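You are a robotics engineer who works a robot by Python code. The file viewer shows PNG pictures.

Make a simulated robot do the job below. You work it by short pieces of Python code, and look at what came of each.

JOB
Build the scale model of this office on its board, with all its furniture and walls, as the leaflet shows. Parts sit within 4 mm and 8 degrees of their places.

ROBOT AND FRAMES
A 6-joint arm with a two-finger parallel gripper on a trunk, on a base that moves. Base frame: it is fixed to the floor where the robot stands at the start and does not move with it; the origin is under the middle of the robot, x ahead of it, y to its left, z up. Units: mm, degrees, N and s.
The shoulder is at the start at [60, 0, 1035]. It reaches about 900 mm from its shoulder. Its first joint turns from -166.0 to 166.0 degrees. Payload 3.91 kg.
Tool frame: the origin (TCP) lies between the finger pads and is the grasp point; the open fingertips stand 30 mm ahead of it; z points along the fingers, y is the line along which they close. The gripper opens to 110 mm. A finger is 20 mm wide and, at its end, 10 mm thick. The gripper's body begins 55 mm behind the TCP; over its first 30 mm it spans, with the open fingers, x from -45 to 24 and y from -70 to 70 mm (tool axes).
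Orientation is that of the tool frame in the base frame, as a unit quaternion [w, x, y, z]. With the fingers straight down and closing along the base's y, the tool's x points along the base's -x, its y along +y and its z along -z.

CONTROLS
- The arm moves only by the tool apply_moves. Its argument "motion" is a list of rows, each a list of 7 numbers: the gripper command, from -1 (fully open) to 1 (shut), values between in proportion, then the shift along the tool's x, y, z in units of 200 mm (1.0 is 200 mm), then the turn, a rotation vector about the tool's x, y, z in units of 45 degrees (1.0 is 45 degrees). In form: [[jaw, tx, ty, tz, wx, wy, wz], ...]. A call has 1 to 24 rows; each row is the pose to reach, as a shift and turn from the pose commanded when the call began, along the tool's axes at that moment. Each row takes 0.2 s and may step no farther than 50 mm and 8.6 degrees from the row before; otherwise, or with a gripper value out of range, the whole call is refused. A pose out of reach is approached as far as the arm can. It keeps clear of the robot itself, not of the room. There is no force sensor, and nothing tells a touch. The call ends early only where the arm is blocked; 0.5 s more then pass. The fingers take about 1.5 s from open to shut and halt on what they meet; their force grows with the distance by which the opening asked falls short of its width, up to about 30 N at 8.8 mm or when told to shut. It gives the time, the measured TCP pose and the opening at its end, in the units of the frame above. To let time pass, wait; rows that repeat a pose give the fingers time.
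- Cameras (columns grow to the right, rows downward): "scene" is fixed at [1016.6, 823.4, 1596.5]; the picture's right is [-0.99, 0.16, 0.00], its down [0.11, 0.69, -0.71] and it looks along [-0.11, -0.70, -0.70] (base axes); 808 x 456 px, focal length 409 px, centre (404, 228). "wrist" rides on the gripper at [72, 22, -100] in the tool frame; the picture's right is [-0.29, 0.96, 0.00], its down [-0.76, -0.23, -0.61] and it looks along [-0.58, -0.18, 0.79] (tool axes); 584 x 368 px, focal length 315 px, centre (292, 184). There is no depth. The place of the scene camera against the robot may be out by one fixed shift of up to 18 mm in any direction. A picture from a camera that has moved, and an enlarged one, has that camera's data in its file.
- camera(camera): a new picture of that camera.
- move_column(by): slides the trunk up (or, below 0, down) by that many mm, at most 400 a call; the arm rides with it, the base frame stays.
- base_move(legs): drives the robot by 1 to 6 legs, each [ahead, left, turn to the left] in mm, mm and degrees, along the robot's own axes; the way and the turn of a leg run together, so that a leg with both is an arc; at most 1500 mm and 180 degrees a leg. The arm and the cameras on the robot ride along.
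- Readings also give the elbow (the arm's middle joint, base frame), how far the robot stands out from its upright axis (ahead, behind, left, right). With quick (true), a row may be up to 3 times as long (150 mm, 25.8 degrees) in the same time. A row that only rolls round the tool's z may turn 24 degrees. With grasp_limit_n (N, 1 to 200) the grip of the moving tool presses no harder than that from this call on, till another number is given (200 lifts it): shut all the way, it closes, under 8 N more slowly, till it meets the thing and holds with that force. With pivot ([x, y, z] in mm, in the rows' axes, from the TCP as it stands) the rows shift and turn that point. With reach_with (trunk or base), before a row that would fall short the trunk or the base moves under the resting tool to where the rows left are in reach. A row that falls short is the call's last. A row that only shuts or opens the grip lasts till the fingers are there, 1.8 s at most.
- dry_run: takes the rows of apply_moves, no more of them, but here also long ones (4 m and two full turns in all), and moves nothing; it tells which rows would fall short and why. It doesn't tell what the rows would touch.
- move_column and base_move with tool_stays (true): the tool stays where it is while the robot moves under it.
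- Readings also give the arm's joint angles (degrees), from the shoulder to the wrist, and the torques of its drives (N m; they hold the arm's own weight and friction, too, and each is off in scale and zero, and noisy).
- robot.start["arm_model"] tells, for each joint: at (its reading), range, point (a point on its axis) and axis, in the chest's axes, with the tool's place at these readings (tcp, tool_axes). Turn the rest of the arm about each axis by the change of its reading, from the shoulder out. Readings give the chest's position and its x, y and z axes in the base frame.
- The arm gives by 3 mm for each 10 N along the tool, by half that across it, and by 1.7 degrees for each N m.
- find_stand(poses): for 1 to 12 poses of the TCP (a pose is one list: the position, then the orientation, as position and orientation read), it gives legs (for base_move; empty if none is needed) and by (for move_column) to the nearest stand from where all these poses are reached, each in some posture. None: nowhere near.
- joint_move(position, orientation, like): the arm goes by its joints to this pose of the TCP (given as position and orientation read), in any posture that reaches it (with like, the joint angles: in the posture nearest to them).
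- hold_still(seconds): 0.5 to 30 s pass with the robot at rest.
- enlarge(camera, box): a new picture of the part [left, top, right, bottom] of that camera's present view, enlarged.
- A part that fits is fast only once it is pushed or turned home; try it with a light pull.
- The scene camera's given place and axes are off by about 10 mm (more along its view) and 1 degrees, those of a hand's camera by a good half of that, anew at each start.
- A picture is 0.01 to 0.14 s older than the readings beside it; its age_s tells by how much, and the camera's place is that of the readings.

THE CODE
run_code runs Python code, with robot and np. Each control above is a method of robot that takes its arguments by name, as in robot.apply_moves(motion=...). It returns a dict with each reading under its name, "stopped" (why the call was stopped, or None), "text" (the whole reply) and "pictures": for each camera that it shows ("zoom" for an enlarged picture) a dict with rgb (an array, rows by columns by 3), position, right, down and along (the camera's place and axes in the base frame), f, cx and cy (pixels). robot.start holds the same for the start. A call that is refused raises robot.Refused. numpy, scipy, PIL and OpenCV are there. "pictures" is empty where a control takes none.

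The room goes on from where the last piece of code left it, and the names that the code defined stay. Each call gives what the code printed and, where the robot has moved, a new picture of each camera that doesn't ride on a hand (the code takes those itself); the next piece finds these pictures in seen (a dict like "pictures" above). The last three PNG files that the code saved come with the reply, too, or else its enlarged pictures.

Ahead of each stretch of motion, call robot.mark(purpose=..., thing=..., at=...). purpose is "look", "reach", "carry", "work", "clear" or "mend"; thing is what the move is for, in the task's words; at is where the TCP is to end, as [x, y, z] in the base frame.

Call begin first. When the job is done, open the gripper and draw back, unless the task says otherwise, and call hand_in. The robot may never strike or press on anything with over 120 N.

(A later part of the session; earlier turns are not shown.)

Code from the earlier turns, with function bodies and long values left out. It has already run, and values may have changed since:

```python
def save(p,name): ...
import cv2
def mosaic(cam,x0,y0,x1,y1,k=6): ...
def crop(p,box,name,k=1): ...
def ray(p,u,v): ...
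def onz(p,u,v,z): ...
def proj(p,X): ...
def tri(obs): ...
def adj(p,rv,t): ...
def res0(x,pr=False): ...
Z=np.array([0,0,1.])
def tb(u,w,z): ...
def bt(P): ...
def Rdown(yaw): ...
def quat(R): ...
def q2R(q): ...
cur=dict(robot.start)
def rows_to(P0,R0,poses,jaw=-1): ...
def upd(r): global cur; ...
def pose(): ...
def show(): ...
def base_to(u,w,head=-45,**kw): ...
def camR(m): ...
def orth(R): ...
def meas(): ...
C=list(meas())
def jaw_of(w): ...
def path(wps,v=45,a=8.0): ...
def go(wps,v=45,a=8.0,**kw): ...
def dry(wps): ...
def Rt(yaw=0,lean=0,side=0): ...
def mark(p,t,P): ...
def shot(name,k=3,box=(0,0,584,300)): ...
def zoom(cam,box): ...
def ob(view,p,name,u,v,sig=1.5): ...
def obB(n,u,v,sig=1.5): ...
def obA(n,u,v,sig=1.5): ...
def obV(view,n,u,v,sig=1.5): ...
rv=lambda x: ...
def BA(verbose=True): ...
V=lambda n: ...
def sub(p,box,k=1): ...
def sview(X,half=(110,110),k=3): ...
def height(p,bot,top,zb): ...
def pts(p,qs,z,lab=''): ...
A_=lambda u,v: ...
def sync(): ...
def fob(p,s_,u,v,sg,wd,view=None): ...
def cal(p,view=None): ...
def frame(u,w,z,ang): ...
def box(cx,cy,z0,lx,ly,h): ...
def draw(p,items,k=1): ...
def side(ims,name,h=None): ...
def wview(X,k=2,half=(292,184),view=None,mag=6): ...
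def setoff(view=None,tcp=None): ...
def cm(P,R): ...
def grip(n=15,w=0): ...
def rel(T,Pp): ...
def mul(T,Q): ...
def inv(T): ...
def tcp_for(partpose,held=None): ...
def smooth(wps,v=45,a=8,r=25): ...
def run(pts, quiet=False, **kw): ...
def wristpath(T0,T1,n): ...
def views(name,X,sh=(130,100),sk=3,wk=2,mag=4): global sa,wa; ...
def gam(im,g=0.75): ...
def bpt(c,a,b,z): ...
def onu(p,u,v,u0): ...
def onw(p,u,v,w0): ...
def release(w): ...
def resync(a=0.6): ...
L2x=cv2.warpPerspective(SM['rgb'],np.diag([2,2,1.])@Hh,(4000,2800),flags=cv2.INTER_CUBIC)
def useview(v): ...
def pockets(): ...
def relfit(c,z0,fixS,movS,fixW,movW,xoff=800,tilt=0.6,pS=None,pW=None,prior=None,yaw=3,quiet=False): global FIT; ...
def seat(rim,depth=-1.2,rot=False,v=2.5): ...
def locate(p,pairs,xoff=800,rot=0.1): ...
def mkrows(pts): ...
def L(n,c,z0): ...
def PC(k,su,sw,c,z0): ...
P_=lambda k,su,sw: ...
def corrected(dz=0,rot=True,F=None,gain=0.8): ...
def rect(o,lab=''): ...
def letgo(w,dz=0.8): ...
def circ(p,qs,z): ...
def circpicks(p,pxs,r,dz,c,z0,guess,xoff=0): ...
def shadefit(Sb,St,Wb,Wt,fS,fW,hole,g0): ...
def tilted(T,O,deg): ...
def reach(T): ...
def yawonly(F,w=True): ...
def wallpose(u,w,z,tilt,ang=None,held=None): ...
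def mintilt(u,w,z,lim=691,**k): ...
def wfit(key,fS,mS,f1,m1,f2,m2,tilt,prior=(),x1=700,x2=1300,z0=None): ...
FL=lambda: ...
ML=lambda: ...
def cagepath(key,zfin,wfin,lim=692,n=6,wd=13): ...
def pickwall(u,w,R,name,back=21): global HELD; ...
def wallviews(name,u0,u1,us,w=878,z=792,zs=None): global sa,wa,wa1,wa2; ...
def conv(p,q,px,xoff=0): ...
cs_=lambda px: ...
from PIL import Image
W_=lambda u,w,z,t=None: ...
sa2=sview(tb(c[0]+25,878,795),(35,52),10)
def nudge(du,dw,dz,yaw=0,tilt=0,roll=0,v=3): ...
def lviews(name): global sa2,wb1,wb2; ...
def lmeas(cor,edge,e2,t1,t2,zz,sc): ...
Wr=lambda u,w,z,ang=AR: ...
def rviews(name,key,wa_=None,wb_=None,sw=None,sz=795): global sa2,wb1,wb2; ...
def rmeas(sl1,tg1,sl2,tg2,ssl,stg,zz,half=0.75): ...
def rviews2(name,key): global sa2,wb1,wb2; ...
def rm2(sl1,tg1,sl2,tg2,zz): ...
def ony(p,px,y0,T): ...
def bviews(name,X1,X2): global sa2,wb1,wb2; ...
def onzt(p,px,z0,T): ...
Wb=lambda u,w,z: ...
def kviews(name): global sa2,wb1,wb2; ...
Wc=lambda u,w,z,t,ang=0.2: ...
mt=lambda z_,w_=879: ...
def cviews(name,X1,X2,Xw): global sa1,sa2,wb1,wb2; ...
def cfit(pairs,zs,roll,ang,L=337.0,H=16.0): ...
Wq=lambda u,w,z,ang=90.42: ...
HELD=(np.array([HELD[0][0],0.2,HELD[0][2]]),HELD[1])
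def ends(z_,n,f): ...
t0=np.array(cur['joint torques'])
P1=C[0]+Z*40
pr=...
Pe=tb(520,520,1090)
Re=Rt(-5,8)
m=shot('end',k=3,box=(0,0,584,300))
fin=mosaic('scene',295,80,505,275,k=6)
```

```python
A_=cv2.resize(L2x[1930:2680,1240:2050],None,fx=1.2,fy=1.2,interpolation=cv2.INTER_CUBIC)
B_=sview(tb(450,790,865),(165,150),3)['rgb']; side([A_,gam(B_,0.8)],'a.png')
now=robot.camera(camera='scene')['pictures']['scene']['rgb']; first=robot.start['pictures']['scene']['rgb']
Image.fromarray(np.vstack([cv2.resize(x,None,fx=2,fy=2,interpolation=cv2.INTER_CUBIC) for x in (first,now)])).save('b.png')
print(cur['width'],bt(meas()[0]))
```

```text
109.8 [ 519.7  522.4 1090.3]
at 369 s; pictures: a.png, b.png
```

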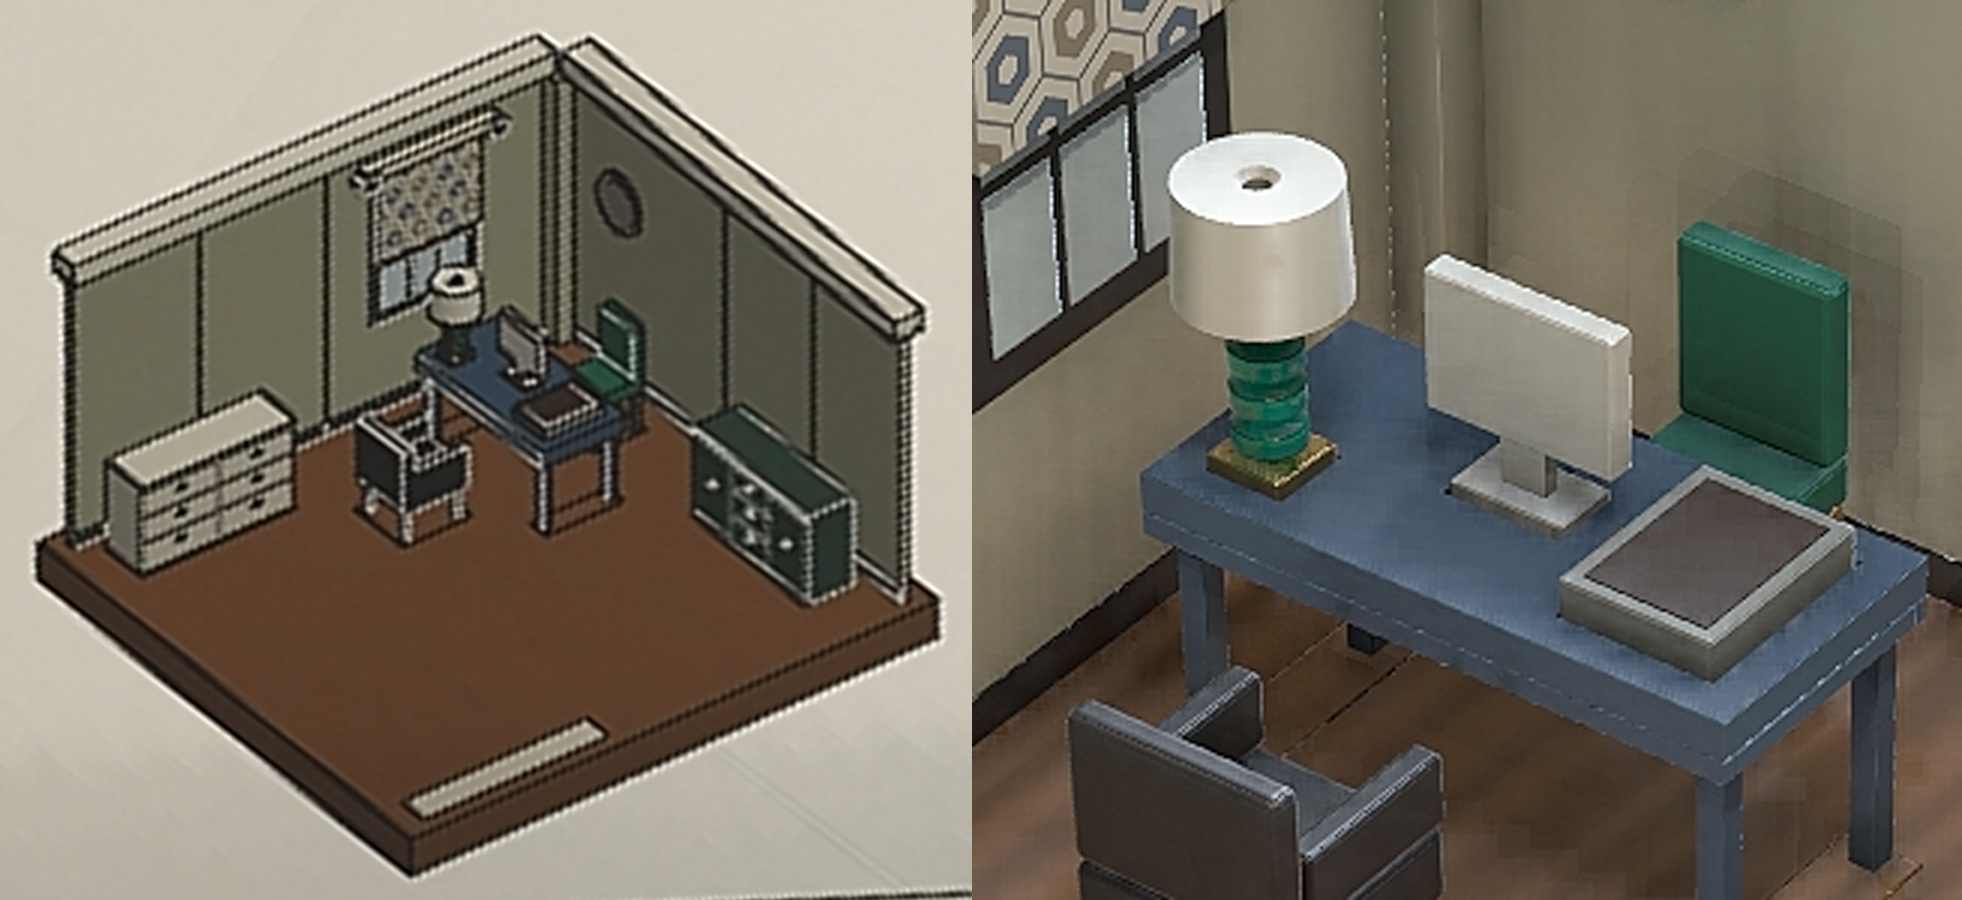

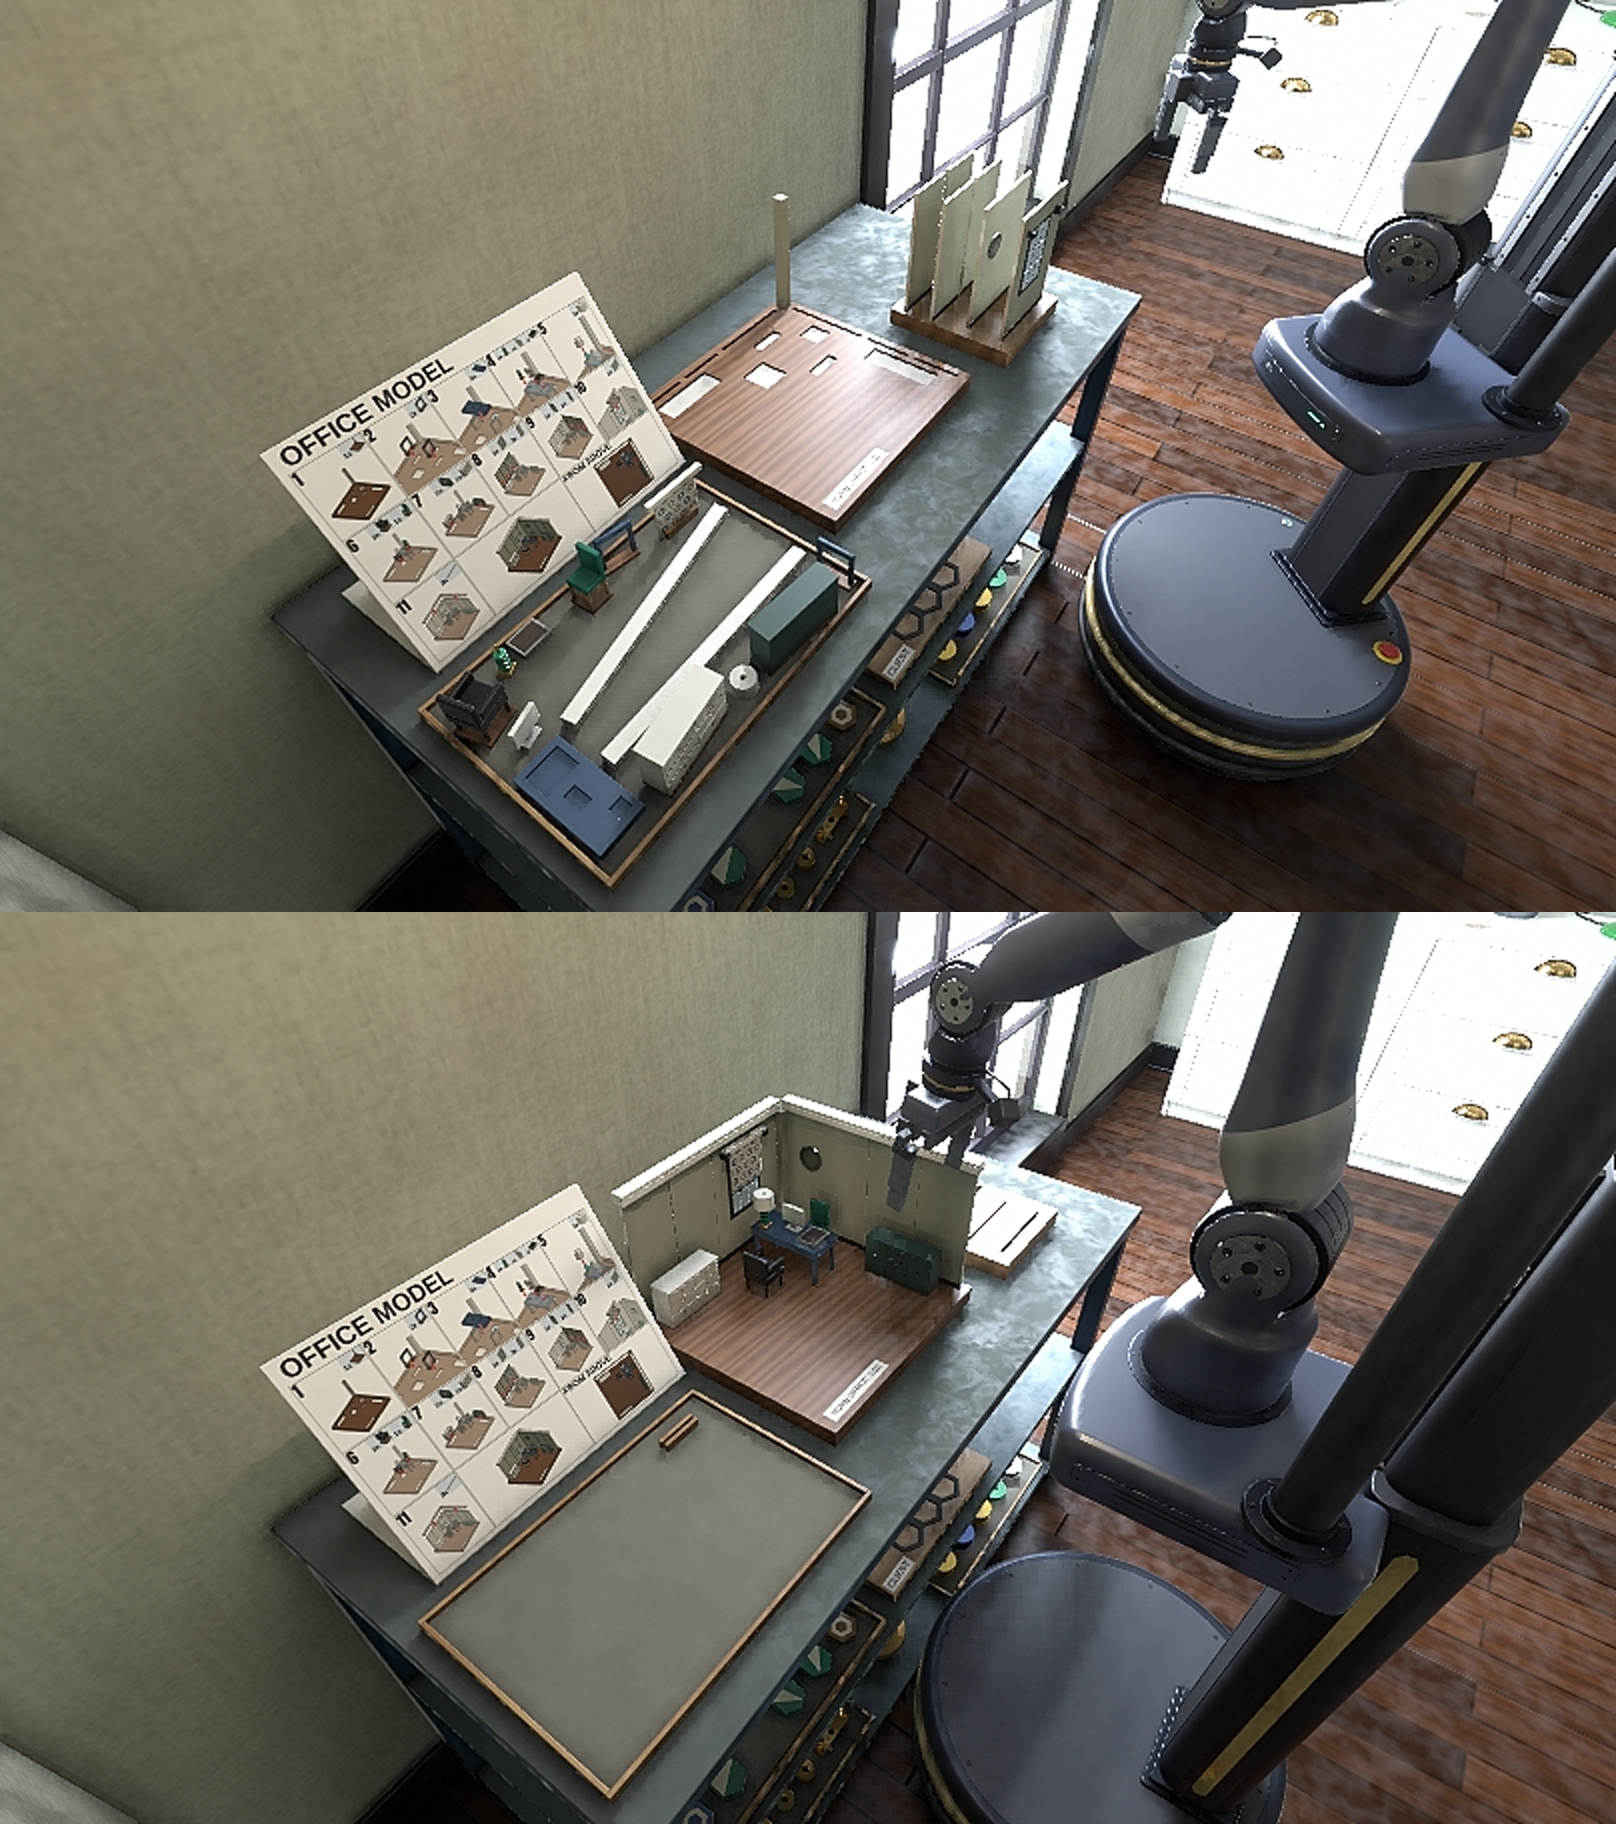

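Request:
hand_in()

```text
Handed in.
```

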